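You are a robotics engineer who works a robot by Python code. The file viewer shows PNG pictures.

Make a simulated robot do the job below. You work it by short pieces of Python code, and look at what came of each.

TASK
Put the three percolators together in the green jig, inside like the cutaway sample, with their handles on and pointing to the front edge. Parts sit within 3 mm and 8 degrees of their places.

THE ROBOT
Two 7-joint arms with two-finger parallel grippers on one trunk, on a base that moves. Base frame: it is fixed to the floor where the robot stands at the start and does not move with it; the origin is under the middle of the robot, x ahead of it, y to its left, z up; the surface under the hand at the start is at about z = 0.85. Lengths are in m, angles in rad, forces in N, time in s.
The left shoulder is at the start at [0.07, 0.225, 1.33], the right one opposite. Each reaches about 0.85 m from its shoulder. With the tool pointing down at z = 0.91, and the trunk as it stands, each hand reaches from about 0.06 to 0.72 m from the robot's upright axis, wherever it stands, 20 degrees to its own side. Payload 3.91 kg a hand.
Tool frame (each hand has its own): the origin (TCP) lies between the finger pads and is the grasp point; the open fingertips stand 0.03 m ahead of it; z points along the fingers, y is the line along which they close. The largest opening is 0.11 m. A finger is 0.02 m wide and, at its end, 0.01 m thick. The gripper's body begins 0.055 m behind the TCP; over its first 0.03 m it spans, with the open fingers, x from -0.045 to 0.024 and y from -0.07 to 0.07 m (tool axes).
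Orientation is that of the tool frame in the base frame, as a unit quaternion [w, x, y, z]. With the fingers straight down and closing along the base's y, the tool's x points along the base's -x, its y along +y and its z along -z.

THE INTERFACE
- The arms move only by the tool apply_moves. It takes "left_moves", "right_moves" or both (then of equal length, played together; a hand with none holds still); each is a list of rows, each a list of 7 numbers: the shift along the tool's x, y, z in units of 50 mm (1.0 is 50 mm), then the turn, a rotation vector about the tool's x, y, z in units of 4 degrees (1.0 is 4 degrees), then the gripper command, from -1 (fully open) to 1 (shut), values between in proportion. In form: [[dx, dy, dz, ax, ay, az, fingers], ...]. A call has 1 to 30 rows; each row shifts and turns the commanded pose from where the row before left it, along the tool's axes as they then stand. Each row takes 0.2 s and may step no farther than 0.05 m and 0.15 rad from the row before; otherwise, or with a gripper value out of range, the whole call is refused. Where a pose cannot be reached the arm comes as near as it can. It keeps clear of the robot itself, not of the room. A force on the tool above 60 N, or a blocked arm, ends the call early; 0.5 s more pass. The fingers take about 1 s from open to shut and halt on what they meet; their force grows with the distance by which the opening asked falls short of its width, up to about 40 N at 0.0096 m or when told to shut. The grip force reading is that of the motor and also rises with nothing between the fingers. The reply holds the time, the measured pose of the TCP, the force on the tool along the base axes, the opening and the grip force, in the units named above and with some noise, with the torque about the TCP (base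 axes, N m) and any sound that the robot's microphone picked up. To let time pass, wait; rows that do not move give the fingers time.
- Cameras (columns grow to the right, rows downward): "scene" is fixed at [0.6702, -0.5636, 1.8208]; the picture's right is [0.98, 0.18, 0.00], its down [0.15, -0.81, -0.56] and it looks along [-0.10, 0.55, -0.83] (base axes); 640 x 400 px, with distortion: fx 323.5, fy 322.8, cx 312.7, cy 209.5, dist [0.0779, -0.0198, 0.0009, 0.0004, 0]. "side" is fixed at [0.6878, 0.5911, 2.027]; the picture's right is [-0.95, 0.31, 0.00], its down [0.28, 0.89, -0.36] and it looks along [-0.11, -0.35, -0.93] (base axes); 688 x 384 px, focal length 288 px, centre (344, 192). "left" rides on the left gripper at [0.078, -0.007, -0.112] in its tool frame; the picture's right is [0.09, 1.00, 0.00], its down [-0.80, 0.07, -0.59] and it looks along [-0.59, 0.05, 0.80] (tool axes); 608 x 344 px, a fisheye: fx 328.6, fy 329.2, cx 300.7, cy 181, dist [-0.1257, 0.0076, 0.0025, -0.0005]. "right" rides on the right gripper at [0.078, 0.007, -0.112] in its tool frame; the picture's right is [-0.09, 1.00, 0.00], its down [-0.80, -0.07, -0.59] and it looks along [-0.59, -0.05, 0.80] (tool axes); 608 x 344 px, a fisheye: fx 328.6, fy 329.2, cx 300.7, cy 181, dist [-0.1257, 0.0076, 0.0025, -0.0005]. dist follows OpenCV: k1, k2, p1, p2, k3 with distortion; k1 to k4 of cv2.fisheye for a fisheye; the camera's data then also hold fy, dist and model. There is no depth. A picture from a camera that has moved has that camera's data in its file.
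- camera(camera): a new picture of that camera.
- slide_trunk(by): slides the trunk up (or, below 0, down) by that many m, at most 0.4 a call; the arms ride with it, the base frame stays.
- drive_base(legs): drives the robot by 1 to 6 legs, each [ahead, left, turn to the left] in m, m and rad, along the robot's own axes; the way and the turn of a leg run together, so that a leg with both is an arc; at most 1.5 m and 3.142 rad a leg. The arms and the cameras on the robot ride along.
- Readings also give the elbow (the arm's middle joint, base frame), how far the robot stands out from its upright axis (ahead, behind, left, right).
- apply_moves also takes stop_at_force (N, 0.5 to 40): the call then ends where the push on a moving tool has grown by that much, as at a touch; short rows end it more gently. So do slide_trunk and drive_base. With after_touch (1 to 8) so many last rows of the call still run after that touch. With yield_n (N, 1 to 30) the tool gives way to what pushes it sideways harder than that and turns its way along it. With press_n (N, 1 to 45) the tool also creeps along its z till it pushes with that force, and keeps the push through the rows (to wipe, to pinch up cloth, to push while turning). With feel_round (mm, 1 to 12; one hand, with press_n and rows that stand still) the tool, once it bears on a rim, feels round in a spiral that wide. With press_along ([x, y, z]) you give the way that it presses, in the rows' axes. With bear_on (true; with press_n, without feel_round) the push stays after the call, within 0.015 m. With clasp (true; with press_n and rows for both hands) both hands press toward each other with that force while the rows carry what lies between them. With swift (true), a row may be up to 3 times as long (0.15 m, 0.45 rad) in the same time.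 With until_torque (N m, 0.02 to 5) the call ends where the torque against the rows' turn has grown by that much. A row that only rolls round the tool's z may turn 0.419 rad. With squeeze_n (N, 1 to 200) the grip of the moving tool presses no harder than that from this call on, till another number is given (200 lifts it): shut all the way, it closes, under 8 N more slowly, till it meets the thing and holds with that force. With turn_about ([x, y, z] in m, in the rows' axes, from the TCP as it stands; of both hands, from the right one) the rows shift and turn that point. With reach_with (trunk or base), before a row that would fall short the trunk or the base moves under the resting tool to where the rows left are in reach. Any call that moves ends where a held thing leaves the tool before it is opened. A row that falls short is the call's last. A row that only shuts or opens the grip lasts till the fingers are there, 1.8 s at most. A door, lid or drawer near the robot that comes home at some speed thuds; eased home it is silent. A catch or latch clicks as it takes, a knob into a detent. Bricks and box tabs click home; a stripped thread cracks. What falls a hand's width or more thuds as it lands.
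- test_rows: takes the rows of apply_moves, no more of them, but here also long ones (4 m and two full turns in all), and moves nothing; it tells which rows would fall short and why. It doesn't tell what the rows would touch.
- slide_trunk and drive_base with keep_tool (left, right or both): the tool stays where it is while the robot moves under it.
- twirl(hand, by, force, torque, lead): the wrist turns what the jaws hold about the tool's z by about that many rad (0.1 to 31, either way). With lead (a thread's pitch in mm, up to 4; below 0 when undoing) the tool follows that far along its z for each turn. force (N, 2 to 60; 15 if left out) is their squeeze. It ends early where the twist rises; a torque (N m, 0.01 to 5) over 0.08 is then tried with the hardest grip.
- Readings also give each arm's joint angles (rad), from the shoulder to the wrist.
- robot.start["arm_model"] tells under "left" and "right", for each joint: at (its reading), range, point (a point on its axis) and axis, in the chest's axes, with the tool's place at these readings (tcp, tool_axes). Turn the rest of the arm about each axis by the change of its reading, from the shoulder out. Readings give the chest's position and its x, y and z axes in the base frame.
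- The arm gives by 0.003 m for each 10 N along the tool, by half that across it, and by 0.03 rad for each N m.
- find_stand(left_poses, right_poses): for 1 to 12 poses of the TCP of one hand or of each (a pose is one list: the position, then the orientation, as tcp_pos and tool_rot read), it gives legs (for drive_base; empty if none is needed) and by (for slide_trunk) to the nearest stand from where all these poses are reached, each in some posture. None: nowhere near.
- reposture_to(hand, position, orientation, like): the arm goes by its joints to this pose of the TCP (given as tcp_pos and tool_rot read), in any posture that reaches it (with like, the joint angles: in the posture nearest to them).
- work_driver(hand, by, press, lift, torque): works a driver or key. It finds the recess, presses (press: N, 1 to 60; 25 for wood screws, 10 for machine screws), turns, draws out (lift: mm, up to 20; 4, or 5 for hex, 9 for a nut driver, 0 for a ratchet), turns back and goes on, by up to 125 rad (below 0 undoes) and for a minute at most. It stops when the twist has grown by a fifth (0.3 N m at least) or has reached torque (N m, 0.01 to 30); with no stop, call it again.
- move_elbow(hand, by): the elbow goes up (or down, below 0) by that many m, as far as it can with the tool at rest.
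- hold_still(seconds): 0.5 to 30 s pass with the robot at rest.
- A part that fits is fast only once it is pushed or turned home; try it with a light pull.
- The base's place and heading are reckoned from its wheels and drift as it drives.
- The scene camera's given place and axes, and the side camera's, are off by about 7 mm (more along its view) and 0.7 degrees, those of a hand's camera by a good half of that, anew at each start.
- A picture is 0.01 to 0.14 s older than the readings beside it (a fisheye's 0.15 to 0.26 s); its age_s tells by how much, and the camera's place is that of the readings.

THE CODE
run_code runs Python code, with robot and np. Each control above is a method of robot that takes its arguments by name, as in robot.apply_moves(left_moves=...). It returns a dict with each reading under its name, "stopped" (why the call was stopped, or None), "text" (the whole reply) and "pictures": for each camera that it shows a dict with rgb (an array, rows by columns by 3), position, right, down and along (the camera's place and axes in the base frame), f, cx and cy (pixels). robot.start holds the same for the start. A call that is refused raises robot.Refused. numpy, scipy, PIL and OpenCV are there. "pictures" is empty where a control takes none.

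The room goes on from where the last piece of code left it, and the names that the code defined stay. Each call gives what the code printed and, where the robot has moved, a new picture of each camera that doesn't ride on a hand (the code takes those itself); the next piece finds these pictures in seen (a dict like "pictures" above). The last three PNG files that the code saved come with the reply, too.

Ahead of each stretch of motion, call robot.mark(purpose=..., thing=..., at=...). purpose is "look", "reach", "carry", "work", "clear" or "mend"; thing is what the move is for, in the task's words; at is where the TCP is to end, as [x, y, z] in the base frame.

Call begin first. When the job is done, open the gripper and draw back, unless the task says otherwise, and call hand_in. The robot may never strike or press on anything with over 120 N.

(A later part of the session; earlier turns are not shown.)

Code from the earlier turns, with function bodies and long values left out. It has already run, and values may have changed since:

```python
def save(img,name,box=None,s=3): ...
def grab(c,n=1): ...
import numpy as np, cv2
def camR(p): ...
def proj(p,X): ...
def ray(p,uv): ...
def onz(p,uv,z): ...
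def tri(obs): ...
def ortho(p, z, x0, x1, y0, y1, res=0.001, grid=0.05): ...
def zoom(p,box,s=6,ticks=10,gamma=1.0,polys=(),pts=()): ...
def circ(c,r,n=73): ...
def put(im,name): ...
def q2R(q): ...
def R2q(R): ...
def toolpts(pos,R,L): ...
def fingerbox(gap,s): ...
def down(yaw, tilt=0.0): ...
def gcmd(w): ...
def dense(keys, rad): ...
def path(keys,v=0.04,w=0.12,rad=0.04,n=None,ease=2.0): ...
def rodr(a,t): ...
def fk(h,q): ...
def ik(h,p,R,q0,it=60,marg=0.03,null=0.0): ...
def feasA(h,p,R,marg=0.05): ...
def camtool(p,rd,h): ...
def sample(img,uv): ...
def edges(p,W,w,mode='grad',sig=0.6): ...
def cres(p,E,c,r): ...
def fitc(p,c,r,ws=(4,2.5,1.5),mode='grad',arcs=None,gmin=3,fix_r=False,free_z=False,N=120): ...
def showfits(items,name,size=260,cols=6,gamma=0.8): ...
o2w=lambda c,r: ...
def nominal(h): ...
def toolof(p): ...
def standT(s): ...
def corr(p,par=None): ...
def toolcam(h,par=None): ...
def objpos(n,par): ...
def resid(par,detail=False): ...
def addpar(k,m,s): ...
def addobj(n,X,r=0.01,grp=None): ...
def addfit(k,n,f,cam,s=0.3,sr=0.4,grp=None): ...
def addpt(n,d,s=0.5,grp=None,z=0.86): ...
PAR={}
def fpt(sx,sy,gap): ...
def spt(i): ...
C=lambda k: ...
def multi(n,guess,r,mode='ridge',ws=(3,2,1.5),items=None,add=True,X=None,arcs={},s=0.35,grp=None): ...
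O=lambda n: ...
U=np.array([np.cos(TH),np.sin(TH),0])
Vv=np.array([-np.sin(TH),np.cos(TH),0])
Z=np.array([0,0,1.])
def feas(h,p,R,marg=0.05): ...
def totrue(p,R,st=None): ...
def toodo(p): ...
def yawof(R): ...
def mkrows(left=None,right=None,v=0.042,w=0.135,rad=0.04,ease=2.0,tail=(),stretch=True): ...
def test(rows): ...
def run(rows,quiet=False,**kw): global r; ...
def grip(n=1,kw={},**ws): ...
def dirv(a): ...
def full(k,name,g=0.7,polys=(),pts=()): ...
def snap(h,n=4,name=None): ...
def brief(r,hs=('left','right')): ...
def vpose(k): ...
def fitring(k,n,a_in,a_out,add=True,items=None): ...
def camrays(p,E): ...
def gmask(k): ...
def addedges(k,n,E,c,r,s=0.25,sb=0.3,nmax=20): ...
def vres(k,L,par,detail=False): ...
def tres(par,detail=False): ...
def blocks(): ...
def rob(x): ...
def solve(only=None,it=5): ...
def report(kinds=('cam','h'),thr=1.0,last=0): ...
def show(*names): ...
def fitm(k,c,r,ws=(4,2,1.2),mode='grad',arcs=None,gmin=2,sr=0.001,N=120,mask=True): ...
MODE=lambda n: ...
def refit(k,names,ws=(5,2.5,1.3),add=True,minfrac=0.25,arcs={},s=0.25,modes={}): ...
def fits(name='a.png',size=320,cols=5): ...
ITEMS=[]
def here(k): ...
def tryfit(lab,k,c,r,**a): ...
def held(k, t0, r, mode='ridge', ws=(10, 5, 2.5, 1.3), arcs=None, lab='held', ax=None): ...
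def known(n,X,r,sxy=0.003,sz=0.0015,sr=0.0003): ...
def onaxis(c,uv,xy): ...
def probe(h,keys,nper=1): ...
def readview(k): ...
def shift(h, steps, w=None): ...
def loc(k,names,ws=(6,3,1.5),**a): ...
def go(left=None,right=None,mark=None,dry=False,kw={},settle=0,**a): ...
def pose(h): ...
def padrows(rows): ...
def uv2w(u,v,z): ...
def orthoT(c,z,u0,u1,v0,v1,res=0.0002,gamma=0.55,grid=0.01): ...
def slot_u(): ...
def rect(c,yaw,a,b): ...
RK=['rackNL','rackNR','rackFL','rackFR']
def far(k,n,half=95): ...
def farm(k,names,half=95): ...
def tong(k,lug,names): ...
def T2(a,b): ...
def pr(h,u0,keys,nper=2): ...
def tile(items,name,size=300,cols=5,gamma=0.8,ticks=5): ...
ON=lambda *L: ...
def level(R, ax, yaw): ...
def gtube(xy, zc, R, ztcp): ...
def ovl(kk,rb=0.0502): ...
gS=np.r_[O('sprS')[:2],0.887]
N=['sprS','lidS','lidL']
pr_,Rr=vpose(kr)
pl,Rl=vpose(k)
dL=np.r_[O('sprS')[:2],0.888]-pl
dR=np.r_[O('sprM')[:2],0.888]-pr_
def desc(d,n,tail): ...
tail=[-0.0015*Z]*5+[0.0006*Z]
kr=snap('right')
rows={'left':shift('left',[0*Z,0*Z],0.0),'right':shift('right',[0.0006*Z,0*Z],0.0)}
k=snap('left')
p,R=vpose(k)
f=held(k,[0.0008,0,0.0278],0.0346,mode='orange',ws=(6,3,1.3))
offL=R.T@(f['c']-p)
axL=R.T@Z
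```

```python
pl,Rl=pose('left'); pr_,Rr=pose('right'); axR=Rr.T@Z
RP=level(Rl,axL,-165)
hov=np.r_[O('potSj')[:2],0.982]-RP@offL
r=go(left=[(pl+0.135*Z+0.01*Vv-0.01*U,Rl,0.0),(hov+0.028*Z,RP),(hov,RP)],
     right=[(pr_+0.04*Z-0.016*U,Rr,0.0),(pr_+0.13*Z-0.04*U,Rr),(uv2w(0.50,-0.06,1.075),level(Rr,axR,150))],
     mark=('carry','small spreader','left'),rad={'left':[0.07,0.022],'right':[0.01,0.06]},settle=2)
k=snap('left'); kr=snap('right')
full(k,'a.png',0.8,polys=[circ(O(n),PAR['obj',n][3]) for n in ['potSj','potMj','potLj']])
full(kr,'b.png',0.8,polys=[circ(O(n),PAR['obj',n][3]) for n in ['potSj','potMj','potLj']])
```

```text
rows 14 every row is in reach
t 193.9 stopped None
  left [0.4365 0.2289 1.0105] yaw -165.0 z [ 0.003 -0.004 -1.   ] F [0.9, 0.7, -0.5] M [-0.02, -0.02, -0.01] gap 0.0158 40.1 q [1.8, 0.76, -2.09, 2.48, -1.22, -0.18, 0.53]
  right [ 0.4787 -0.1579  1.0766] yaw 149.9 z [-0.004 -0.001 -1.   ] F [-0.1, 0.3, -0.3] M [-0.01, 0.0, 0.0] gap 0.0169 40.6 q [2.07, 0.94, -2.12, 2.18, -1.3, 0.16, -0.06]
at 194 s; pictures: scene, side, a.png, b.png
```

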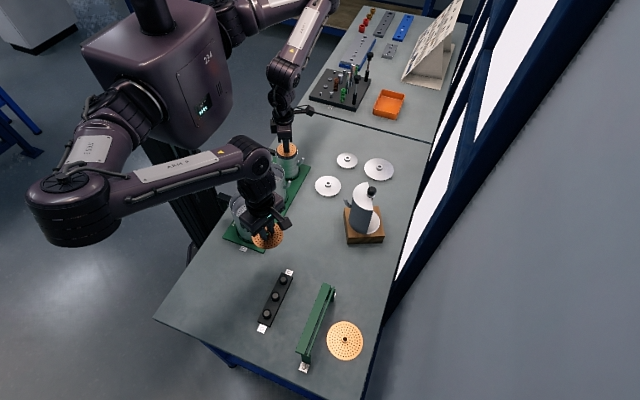

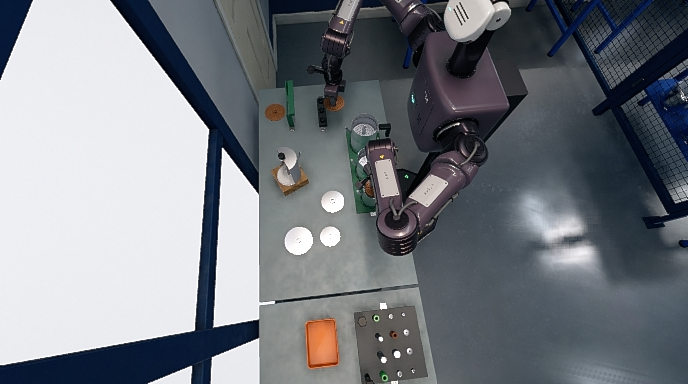

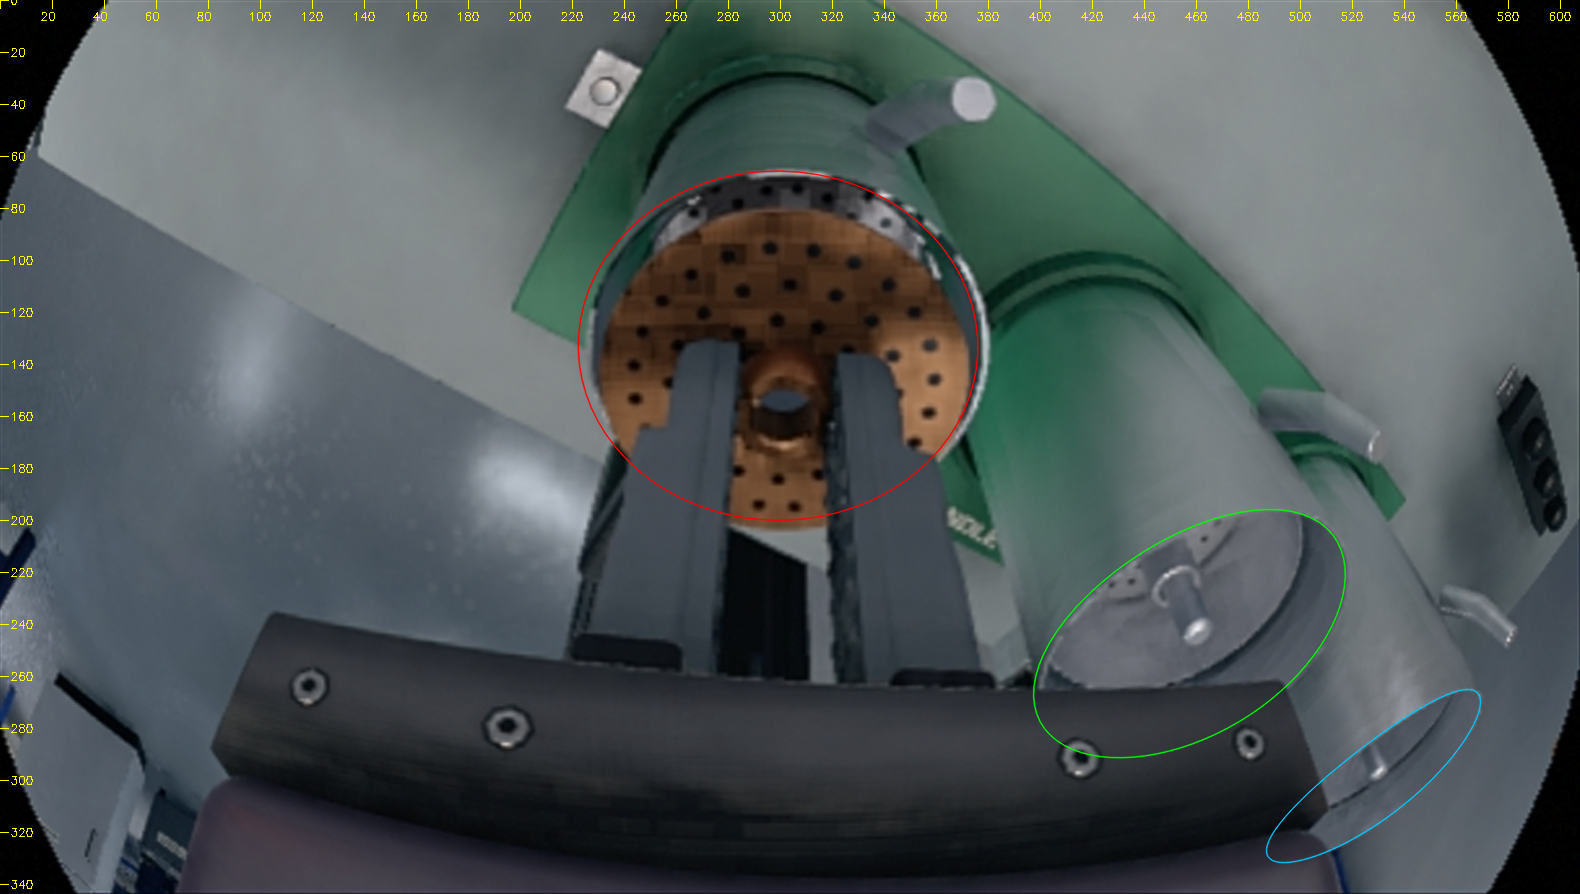

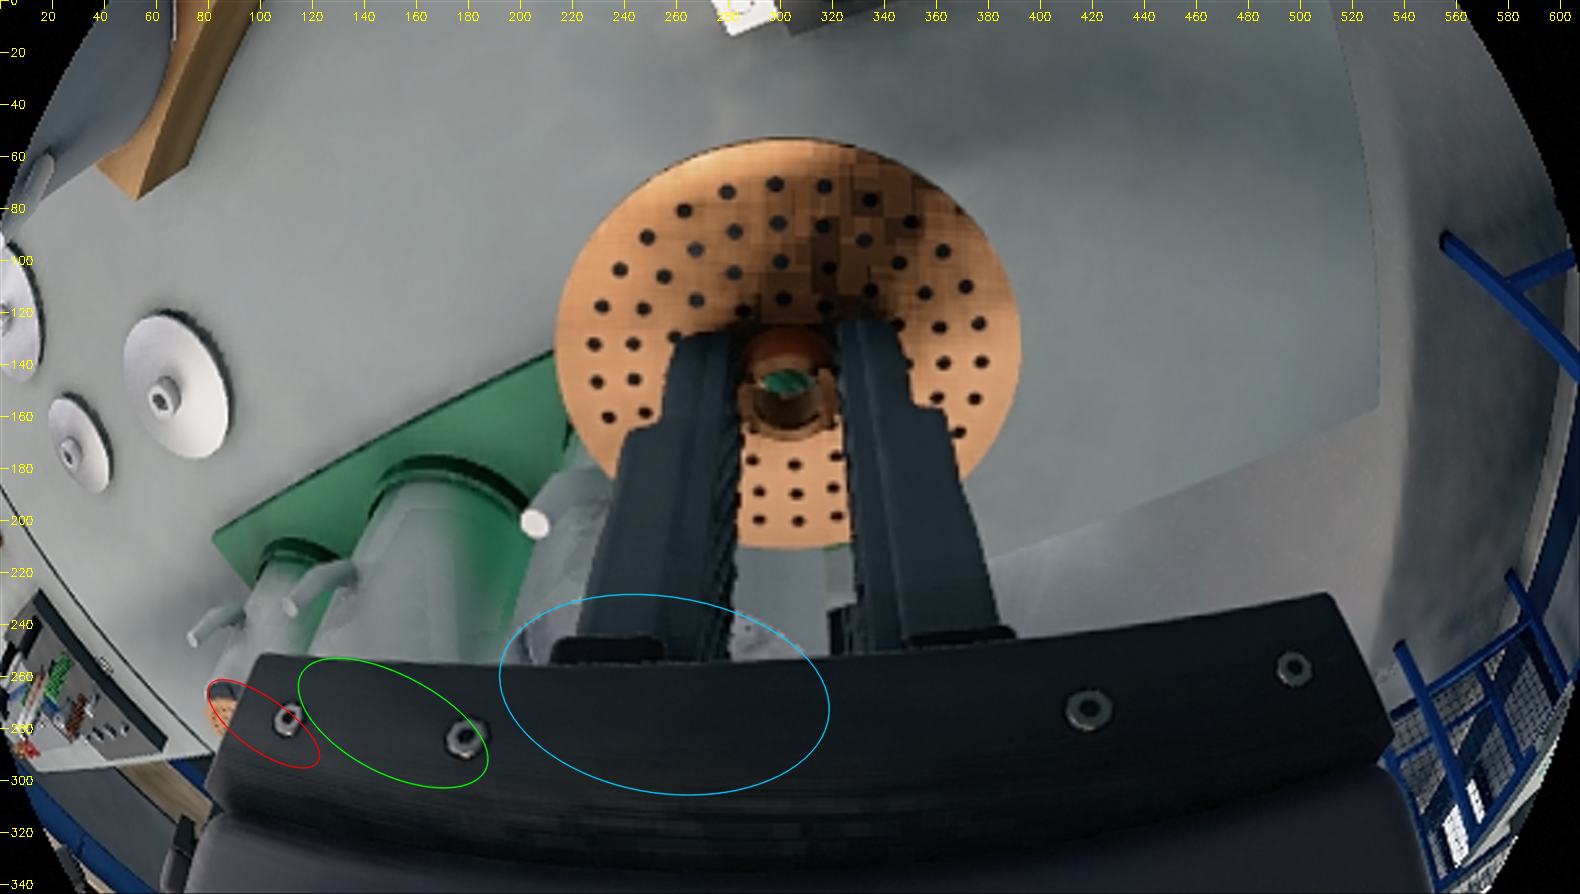

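```python
ITEMS.clear()
aS={'potSj':[(-95,125)]}
p,R=loc(k,['potSj','potMj'],arcs=aS,minfrac=0.12,ws=(6,3,1.3))
f=held(k,offL,0.0346,mode='orange',ws=(2,1.3))
print('spreader - pot',(f['c']-O('potSj'))*1000,(p+R@offL-O('potSj'))*1000,R@axL)
f2=held(kr,[0.001,0,0.028],0.0426,mode='orange',ws=(6,3,1.3)); p2,R2=vpose(kr); offR=R2.T@(f2['c']-p2)
fits('a.png')
top={'S':0.9655,'M':0.9855,'L':1.0055}
def tipv(kk,s):
    X=np.r_[O('pot%sj'%s)[:2],top[s]]; return (kk,proj(C(kk),X),12,dict(polys=[circ(X,0.0035),circ(X-0.0012*Z,0.0045)]))
tile([tipv('R55','S'),tipv('R56','S'),tipv('R57','S'),tipv('R58','S'),tipv('L63','S'),tipv(k,'M'),tipv(k,'L'),tipv('L74','L')],'b.png',size=380,cols=4,gamma=1)
```

```text
L98 potSj [0.4368 0.2286 0.9721] d [ 0.7 -1.3] r 0.0398 0.27 0.4
   L98 potMj [0.4109 0.1008 0.9922] d [ 0.8 -1.8] r 0.0475 0.27 0.52
chi2 14.5 n 40 par 6
  view L98 [-0.7  1.  -0.4 -0.6 -0.1  1.2]
held L98 [436.7 230.3 981.9] tool [ 0.9  0.  28.2] frac 0.55 rms 0.33
spreader - pot [0.57416566 0.3839794  9.82407721] [ 0.51874485  0.38477465 10.05190862] [0.00032634 0.00253283 0.99999674]
held R99 [ 479.  -158.6 1048.7] tool [ 0.6  0.3 27.9] frac 0.68 rms 0.21
at 194 s; pictures: a.png, b.png
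```

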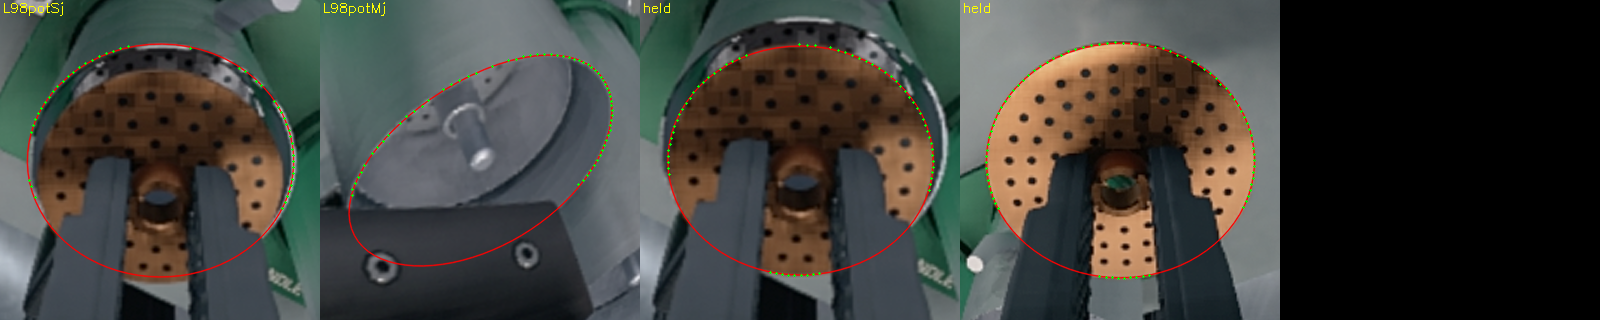

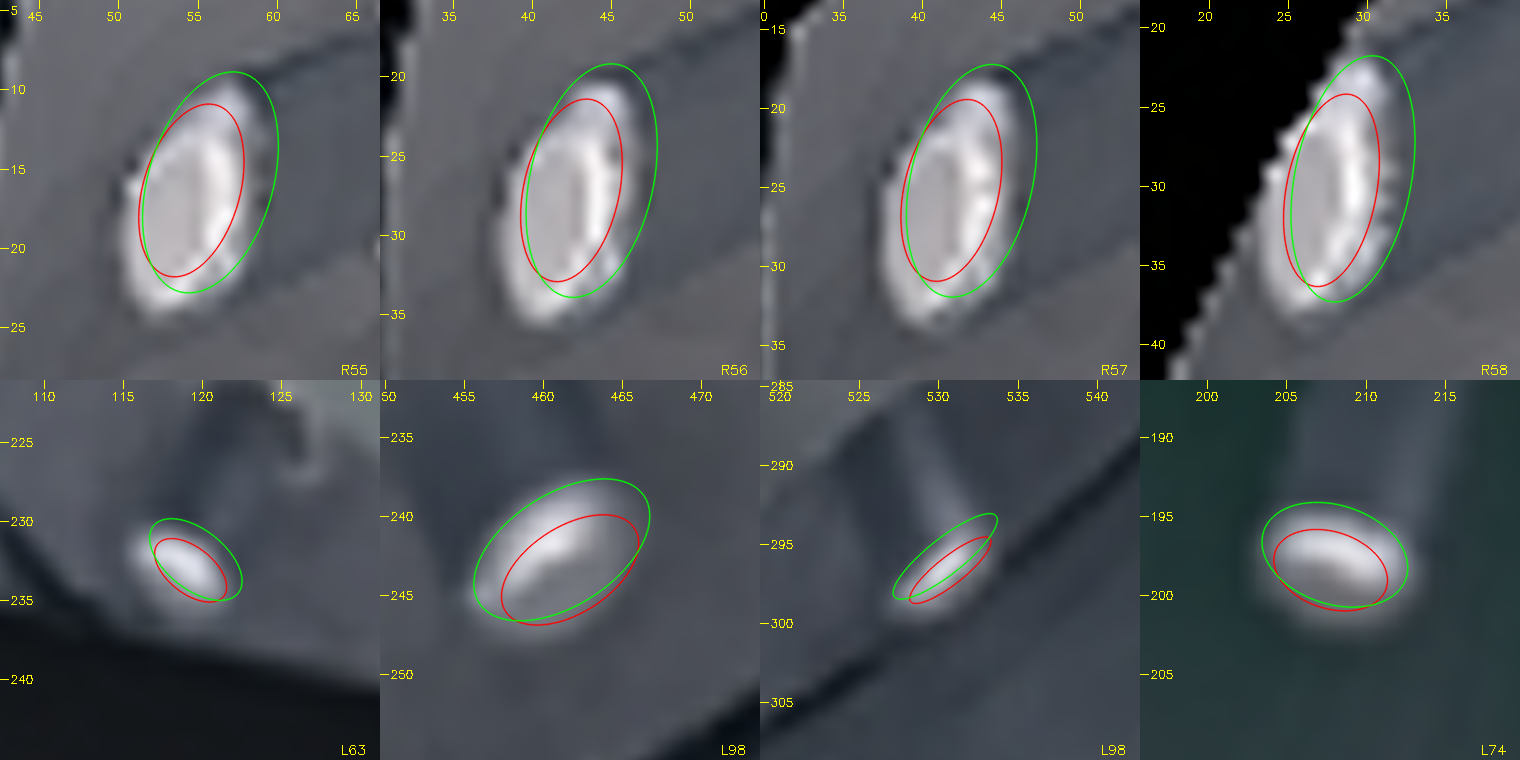

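```python
e=(f['c']-O('potSj'))[:2]
p,R=pose('left'); fin=p-0.0325*Z
robot.mark(purpose='carry',thing='small spreader',at=[float(x) for x in toodo(fin)])
r=run({'left':shift('left',[np.r_[-e,-0.004]]+[-0.004*Z]*6+[-0.002*Z]*5)},stop_at_force=3)
k=snap('left'); ITEMS.clear()
p,R=loc(k,['potSj','potMj'],minfrac=0.12,ws=(4,2.5,1.3))
f=held(k,offL,0.0346,mode='orange',ws=(2,1.3))
print('spreader',f['c'],'- pot',(f['c']-O('potSj'))*1000,(p+R@offL-O('potSj'))*1000,R@axL)
full(k,'a.png',0.7,polys=[circ(O('potSj'),0.0397),circ(np.r_[O('potSj')[:2],0.950],0.0346)])
```

```text
t 196.3 stopped stopped in row 10 (left hand): the force on the tool changed by as much as was asked; the commanded pose now lies on the row's line, as far along as the tool got
  left [0.4355 0.2298 0.9812] yaw -164.9 z [ 0.003 -0.004 -1.   ] F [-0.8, -0.9, -0.9] M [0.01, 0.01, -0.02] gap 0.0158 40.0 q [1.72, 0.75, -2.13, 2.42, -1.17, -0.28, 0.48]
  > stopped in row 10 (left hand): the force on the tool changed by as much as was asked; the commanded pose now lies on the row's line, as far along as the tool got
   L100 potSj [0.4358 0.2292 0.9721] d [-0.4 -0.7] r 0.0401 0.32 0.44
   L100 potMj [0.4092 0.1009 0.9922] d [-0.8 -1.8] r 0.0484 0.32 0.42
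chi2 14.6 n 40 par 6
  view L100 [-0.2  0.4 -0.7 -0.7 -0.2  0.4]
held L100 [435.8 230.1 952.2] tool [ 0.5  0.2 28.3] frac 0.34 rms 0.23
spreader [0.43583079 0.23011565 0.95222924] - pot [ -0.30036259   0.22512349 -19.88098458] [  0.08251476   0.49230865 -19.54906017] [0.00034924 0.00280198 0.99999601]
at 196 s; pictures: scene, side, a.png
```

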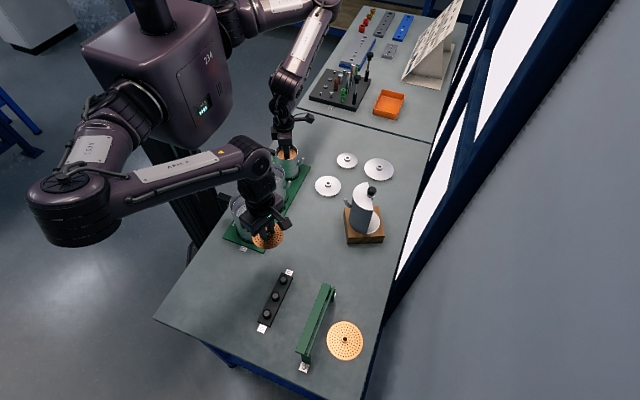

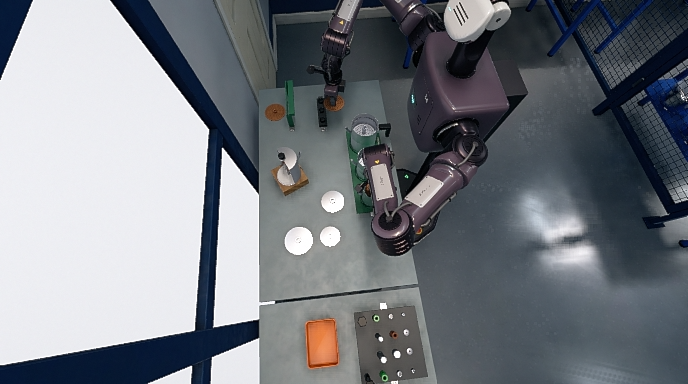

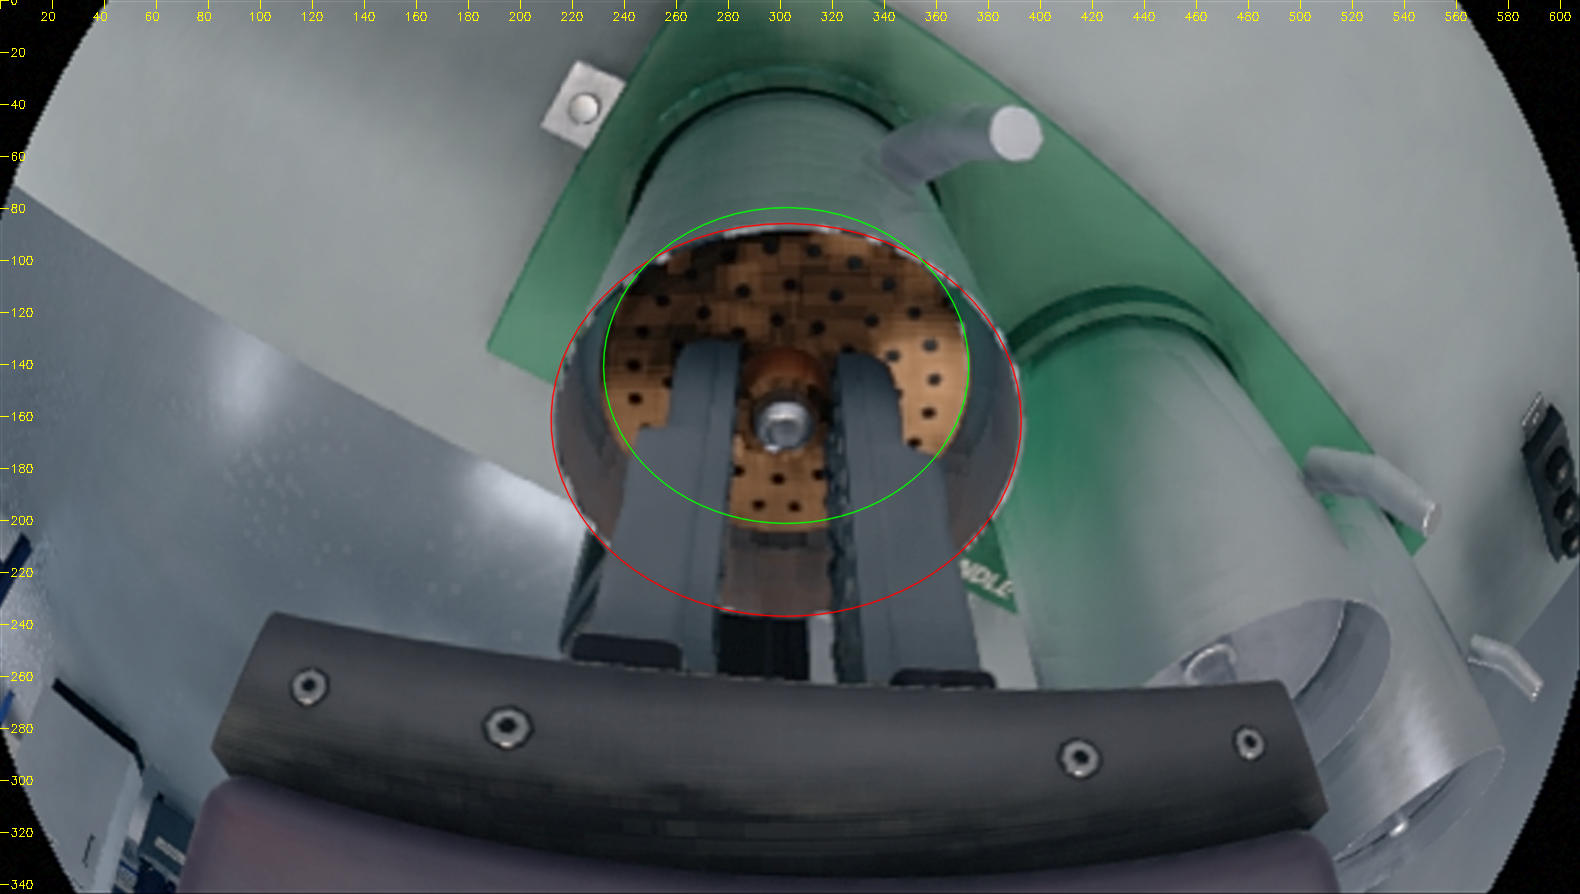

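```python
tile([('L91',(155,111),14),('L93',(76,181),18),('L95',(58,202),20),('L84',(137,198),18),('L63',(300,124),14),
      ('L74',(479,47),14),('L80',(503,72),14),('L82',(537,107),14),('L77',(518,44),20),('L78',(554,79),24)],'c.png',size=320,gamma=1.2)
pl,Rl=pose('left'); pr_,Rr=pose('right')
robot.mark(purpose='clear',thing='small spreader',at=[float(x) for x in toodo(pl+0.05*Z)])
grip(left=0.028)
RL=down(-150); RP=level(Rr,axR,140)
hov=np.r_[O('potMj')[:2],1.002]-RP@offR
hl=np.r_[O('lidS')[:2],0.925]
r=go(left=[(pl+0.058*Z,Rl,0.028),(hl+np.array([-0.03,-0.015,0.10]),RL,0.036),(hl,RL,0.036)],
     right=[(np.array([0.44,0.0,1.075]),level(Rr,axR,145),0.0),(hov+0.035*Z,RP),(hov,RP)],
     mark=('carry','medium spreader','right'),rad={'left':[0.025,0.06],'right':[0.05,0.025]},settle=2)
k=snap('left'); kr=snap('right')
full(k,'a.png',0.8,polys=[circ(O(n),PAR['obj',n][3]) for n in ['lidS','lidM','lidL']])
full(kr,'b.png',0.8,polys=[circ(O(n),PAR['obj',n][3]) for n in ['potSj','potMj','potLj']])
```

```text
t 197.3 stopped None
  left [0.4343 0.2297 0.9802] yaw -164.9 z [ 0.001 -0.004 -1.   ] F [0.0, -0.4, 0.6] M [0.0, 0.01, -0.01] gap 0.0277 0.0 q [1.71, 0.74, -2.13, 2.42, -1.17, -0.28, 0.48]
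rows 13 every row is in reach
t 200.8 stopped None
  left [0.6528 0.3341 0.9251] yaw -149.9 z [ 0.002  0.001 -1.   ] F [0.1, 0.2, -0.5] M [-0.02, 0.0, -0.01] gap 0.0356 0.0 q [1.66, 0.9, -2.19, 1.68, -1.02, -0.0, -0.08]
  right [0.4097 0.1019 1.0295] yaw 139.9 z [ 0.002  0.002 -1.   ] F [0.9, 0.7, 0.4] M [-0.02, -0.01, -0.03] gap 0.0169 40.5 q [1.8, 0.08, -1.88, 2.15, -1.2, 0.03, 0.97]
at 201 s; pictures: scene, side, c.png, a.png, b.png
```

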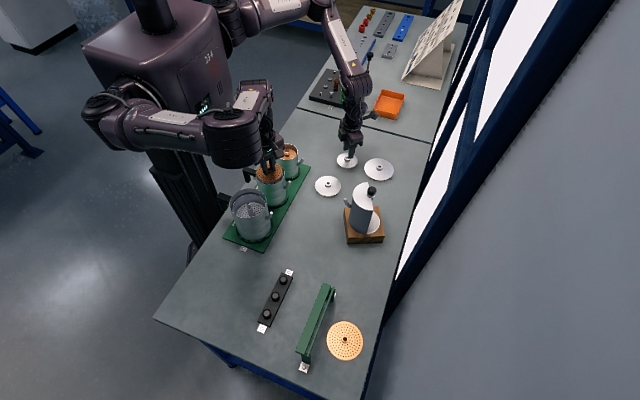

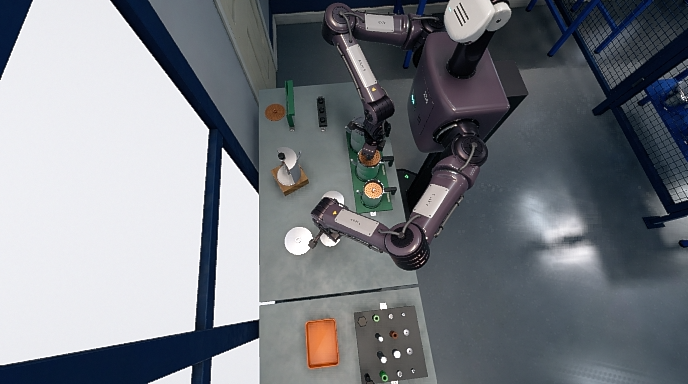

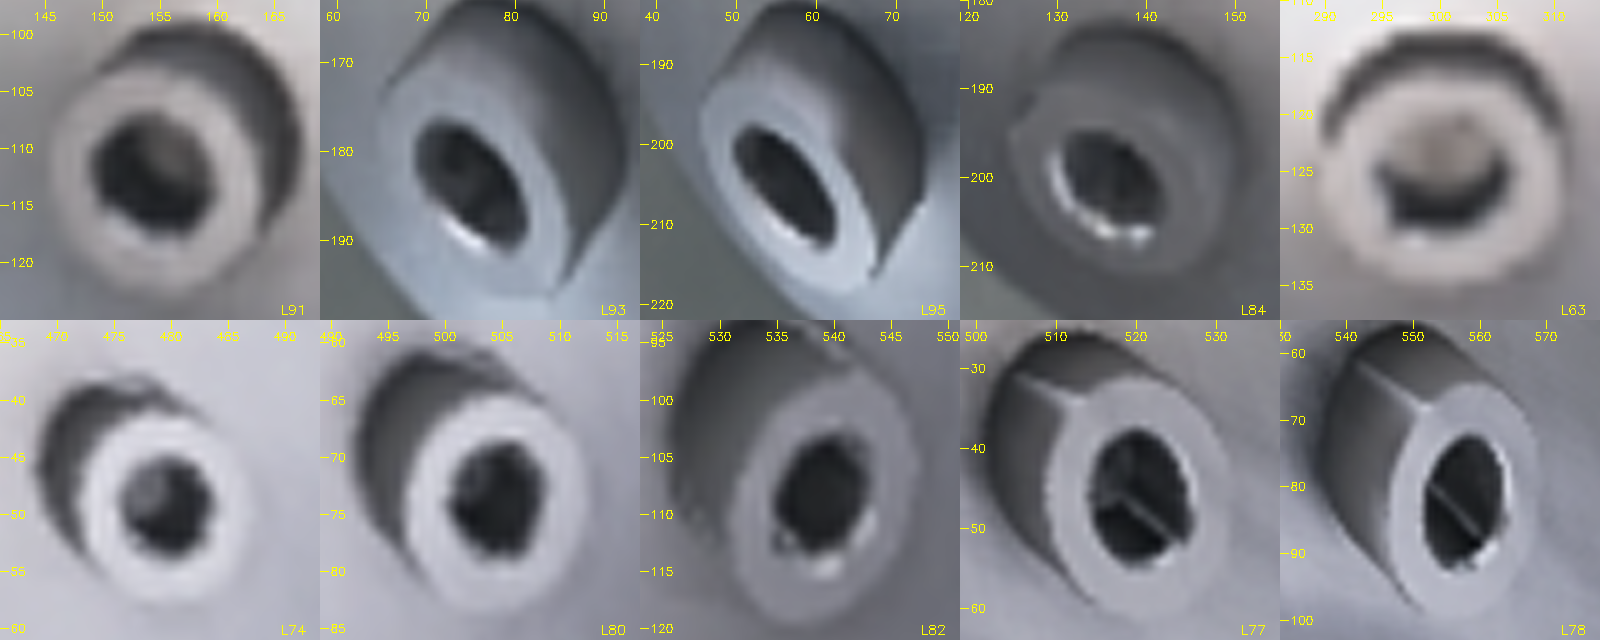

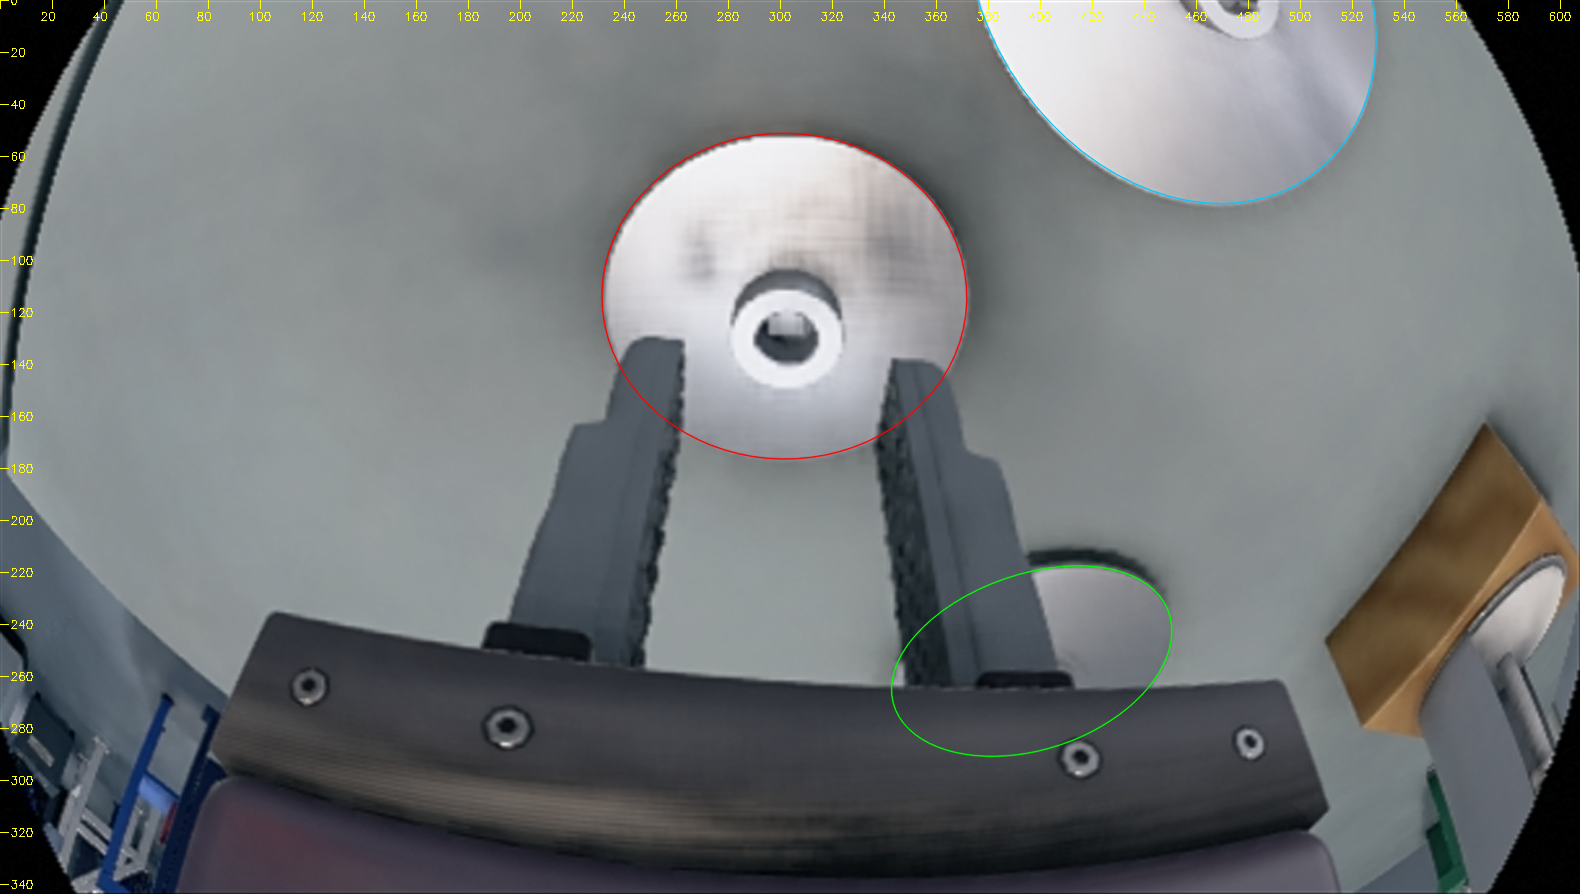

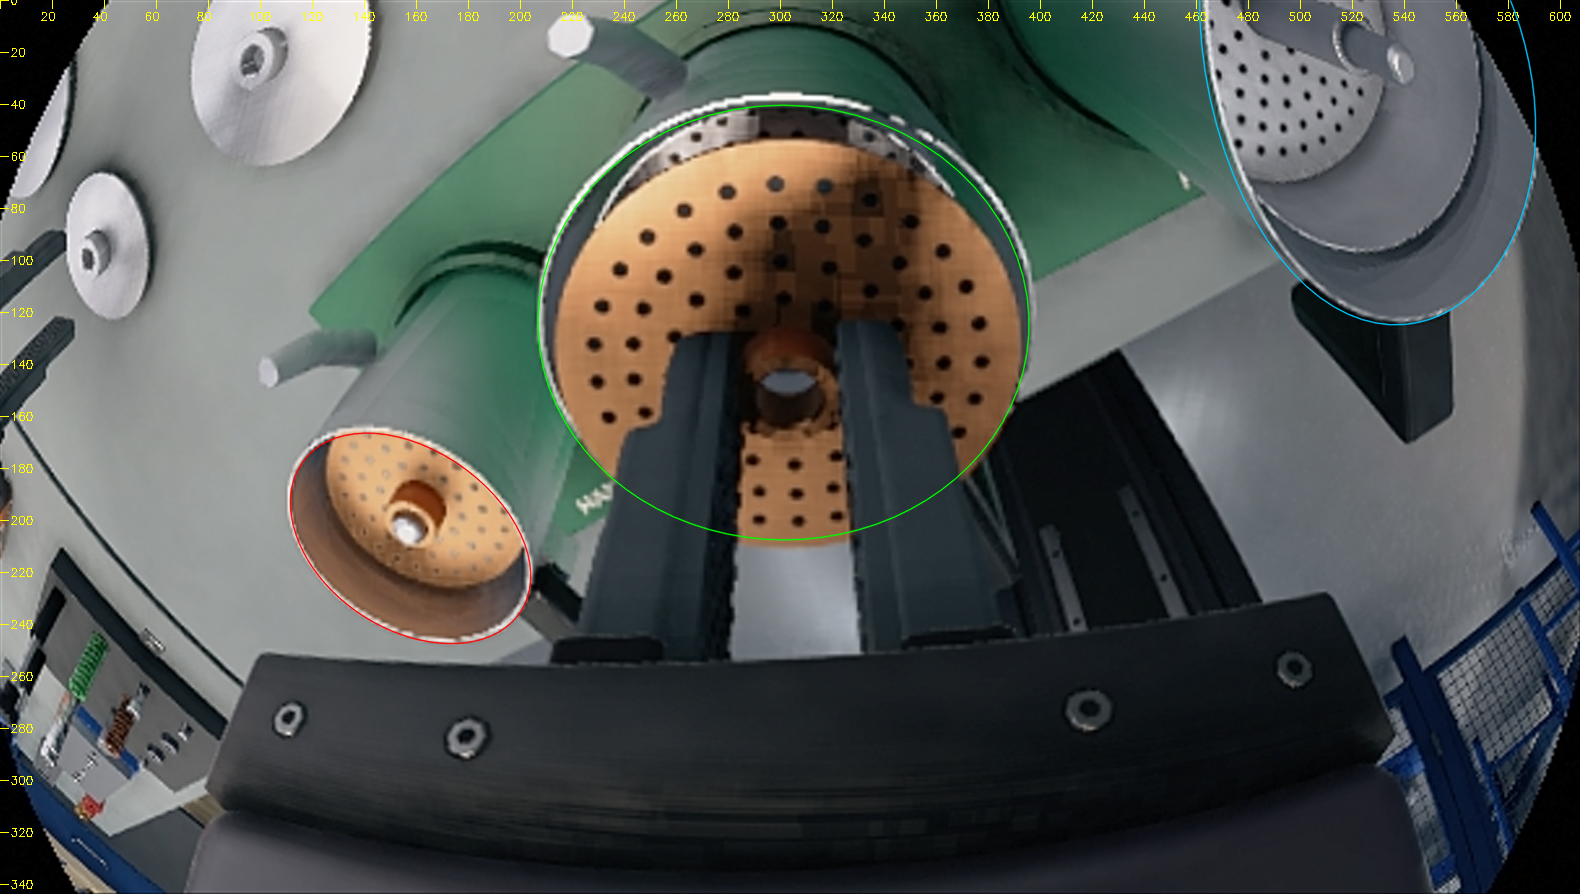

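```python
ITEMS.clear()
aM={'potMj':[(-140,60)]}
p,R=loc(kr,['potSj','potMj','potLj'],arcs=aM,minfrac=0.12,ws=(6,3,1.3))
f=held(kr,offR,0.0426,mode='orange',ws=(2,1.3))
eR=(f['c']-O('potMj')); print('spreader - pot',eR*1000,(p+R@offR-O('potMj'))*1000,R@axR)
print('tip L',onz(C(kr),np.array([539.5,25.0]),1.006)-O('potLj'))
N=['lidS','lidL']
pl,Rl=loc(k,N,arcs=farm(k,N),minfrac=0.15)
for n,L in dict(lidS=[('L91',(154.4,112.6)),('L93',(74.9,184.2)),('L95',(55.9,205.8)),('L84',(135.6,200.3)),('L63',(300.2,125.5))],lidM=[('L74',(479.7,49.5)),('L80',(504.5,74.1)),('L82',(538.9,108.8))],lidL=[('L77',(520.7,46.0)),('L78',(557.7,82.3))]).items():
    print(n,[round(onaxis(C(kk),uv,O(n)[:2]),4) for kk,uv in L])
g=tryfit('hubtop',k,np.r_[O('lidS')[:2],0.8775],0.0118,mode='grad',ws=(3,1.3),sr=0.002)
g=tryfit('hole',k,np.r_[O('lidS')[:2],0.8775],0.0062,mode='dark',ws=(3,1.3),sr=0.002)
print('hub base',onaxis(C(k),(302.7,103.2),O('lidS')[:2]+0.0118*Rl[:2,0]))
fits('a.png')
```

```text
R102 potSj [0.4372 0.229  0.9721] d [ 1.1 -0.8] r 0.0397 0.17 0.92
   R102 potMj [0.4107 0.1011 0.9922] d [ 0.6 -1.6] r 0.0477 0.15 0.52
   R102 potLj [ 0.3809 -0.0412  1.0122] d [ 0.1 -2.1] r 0.0557 0.24 0.43
chi2 17.7 n 60 par 6
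  view R102 [-0.7  1.8 -0.8 -0.2 -0.5 -1.4]
held R102 [ 409.3  103.  1000.8] tool [ 0.7  0.3 28. ] frac 0.67 rms 0.17
spreader - pot [-0.81261034  0.38377573  8.61659768] [-0.89837226  0.40841649  8.65371529] [-0.00237819 -0.00277128  0.99999333]
tip L [ 0.00003264 -0.000125   -0.00624281]
   L101 lidS [0.6525 0.3332 0.8612] d [-0.1 -0.7] r 0.0408 0.27 0.22
   L101 lidL [0.7801 0.3105 0.8612] d [-0.5 -0.4] r 0.057 0.12 0.29
chi2 6.6 n 40 par 6
  view L101 [ 0.3  0.7  0.5 -0.3  0.1  0.1]
lidS [np.float64(0.8748), np.float64(0.8753), np.float64(0.875), np.float64(0.8773), np.float64(0.8746)]
lidM [np.float64(0.876), np.float64(0.8752), np.float64(0.8749)]
lidL [np.float64(0.8748), np.float64(0.871)]
hubtop [653.6 334.5 877.5] r 11.45 rms 0.28 frac 0.99 tool [ 0.1  0.5 48.1]
hole [654.1 334.6 877.5] r 6.37 rms 0.29 frac 0.93 tool [ 0.6  0.7 48.1]
hub base 0.864749312112087
at 201 s; pictures: a.png
```

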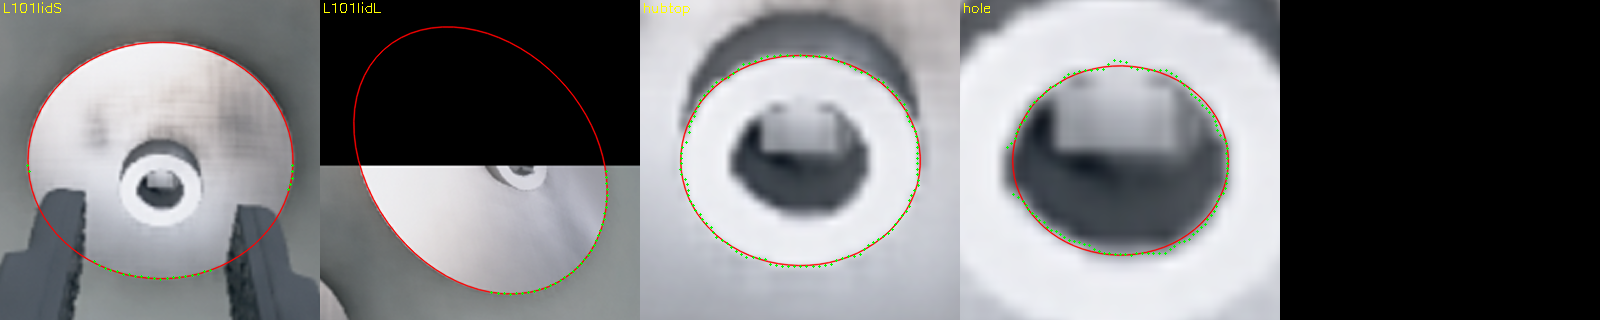

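```python
dL=np.r_[O('lidS')[:2],0.8928]-pl
p,R=pose('right'); fin=p-0.03*Z
rowsR=shift('right',[np.r_[-eR[:2],-0.004]]+[-0.004*Z]*6+[-0.002*Z]*4)
rowsL=shift('left',desc(dL,7,[0*Z]*4),0.034)
robot.mark(purpose='carry',thing='medium spreader',at=[float(x) for x in toodo(fin)])
r=run({'left':rowsL,'right':rowsR},stop_at_force=3)
kr=snap('right'); k=snap('left'); ITEMS.clear()
p,R=loc(kr,['potSj','potMj','potLj'],minfrac=0.12,ws=(4,2.5,1.3))
f=held(kr,offR,0.0426,mode='orange',ws=(2,1.3))
print('spreader',f['c'],'- pot',(f['c']-O('potMj'))*1000,(p+R@offR-O('potMj'))*1000,R@axR)
full(kr,'b.png',0.7,polys=[circ(O('potMj'),0.0477),circ(np.r_[O('potMj')[:2],0.971],0.0426)])
pl,Rl=vpose(k); f=held(k,Rl.T@(O('lidS')-pl),0.041,mode='bright',ws=(5,2.5,1.3))
full(k,'a.png',0.9,polys=[circ(f['c'],0.041)])
```

```text
t 203.1 stopped stopped in row 9 (right hand): the force on the tool changed by as much as was asked; the commanded pose now lies on the row's line, as far along as the tool got
  left [0.6533 0.3322 0.8933] yaw -150.0 z [ 0.005 -0.002 -1.   ] F [-0.4, 0.5, -0.3] M [-0.03, -0.06, 0.0] gap 0.0337 0.0 q [1.56, 0.88, -2.15, 1.62, -0.98, -0.04, -0.12]
  right [0.4102 0.1017 1.001 ] yaw 139.9 z [ 0.001  0.001 -1.   ] F [0.4, 0.6, 0.8] M [-0.03, 0.0, 0.0] gap 0.0169 40.0 q [1.76, 0.05, -1.95, 2.11, -1.16, -0.03, 0.95]
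  > stopped in row 9 (right hand): the force on the tool changed by as much as was asked; the commanded pose now lies on the row's line, as far along as the tool got
   R103 potSj [0.4359 0.2305 0.9721] d [-0.2  0.7] r 0.0399 0.17 0.53
   R103 potMj [0.4096 0.1022 0.9922] d [-0.5 -0.5] r 0.0477 0.17 0.61
   R103 potLj [ 0.3799 -0.04    1.0122] d [-1.  -0.9] r 0.0555 0.15 0.4
chi2 12.1 n 60 par 6
  view R103 [ 0.4  1.  -0.7  1.4 -0.7 -1. ]
held R103 [410.7 101.8 972.2] tool [ 0.6  0.3 28. ] frac 0.53 rms 0.18
spreader [0.41073039 0.10176568 0.97223096] - pot [  0.6572944   -0.89648902 -19.94513606] [  0.654034    -0.90392862 -19.8529725 ] [-0.00061031 -0.00031317  0.99999976]
held L104 [653.2 333.1 860.9] tool [ 0.3 -0.9 32.4] frac 0.55 rms 0.18
at 203 s; pictures: scene, side, b.png, a.png
```

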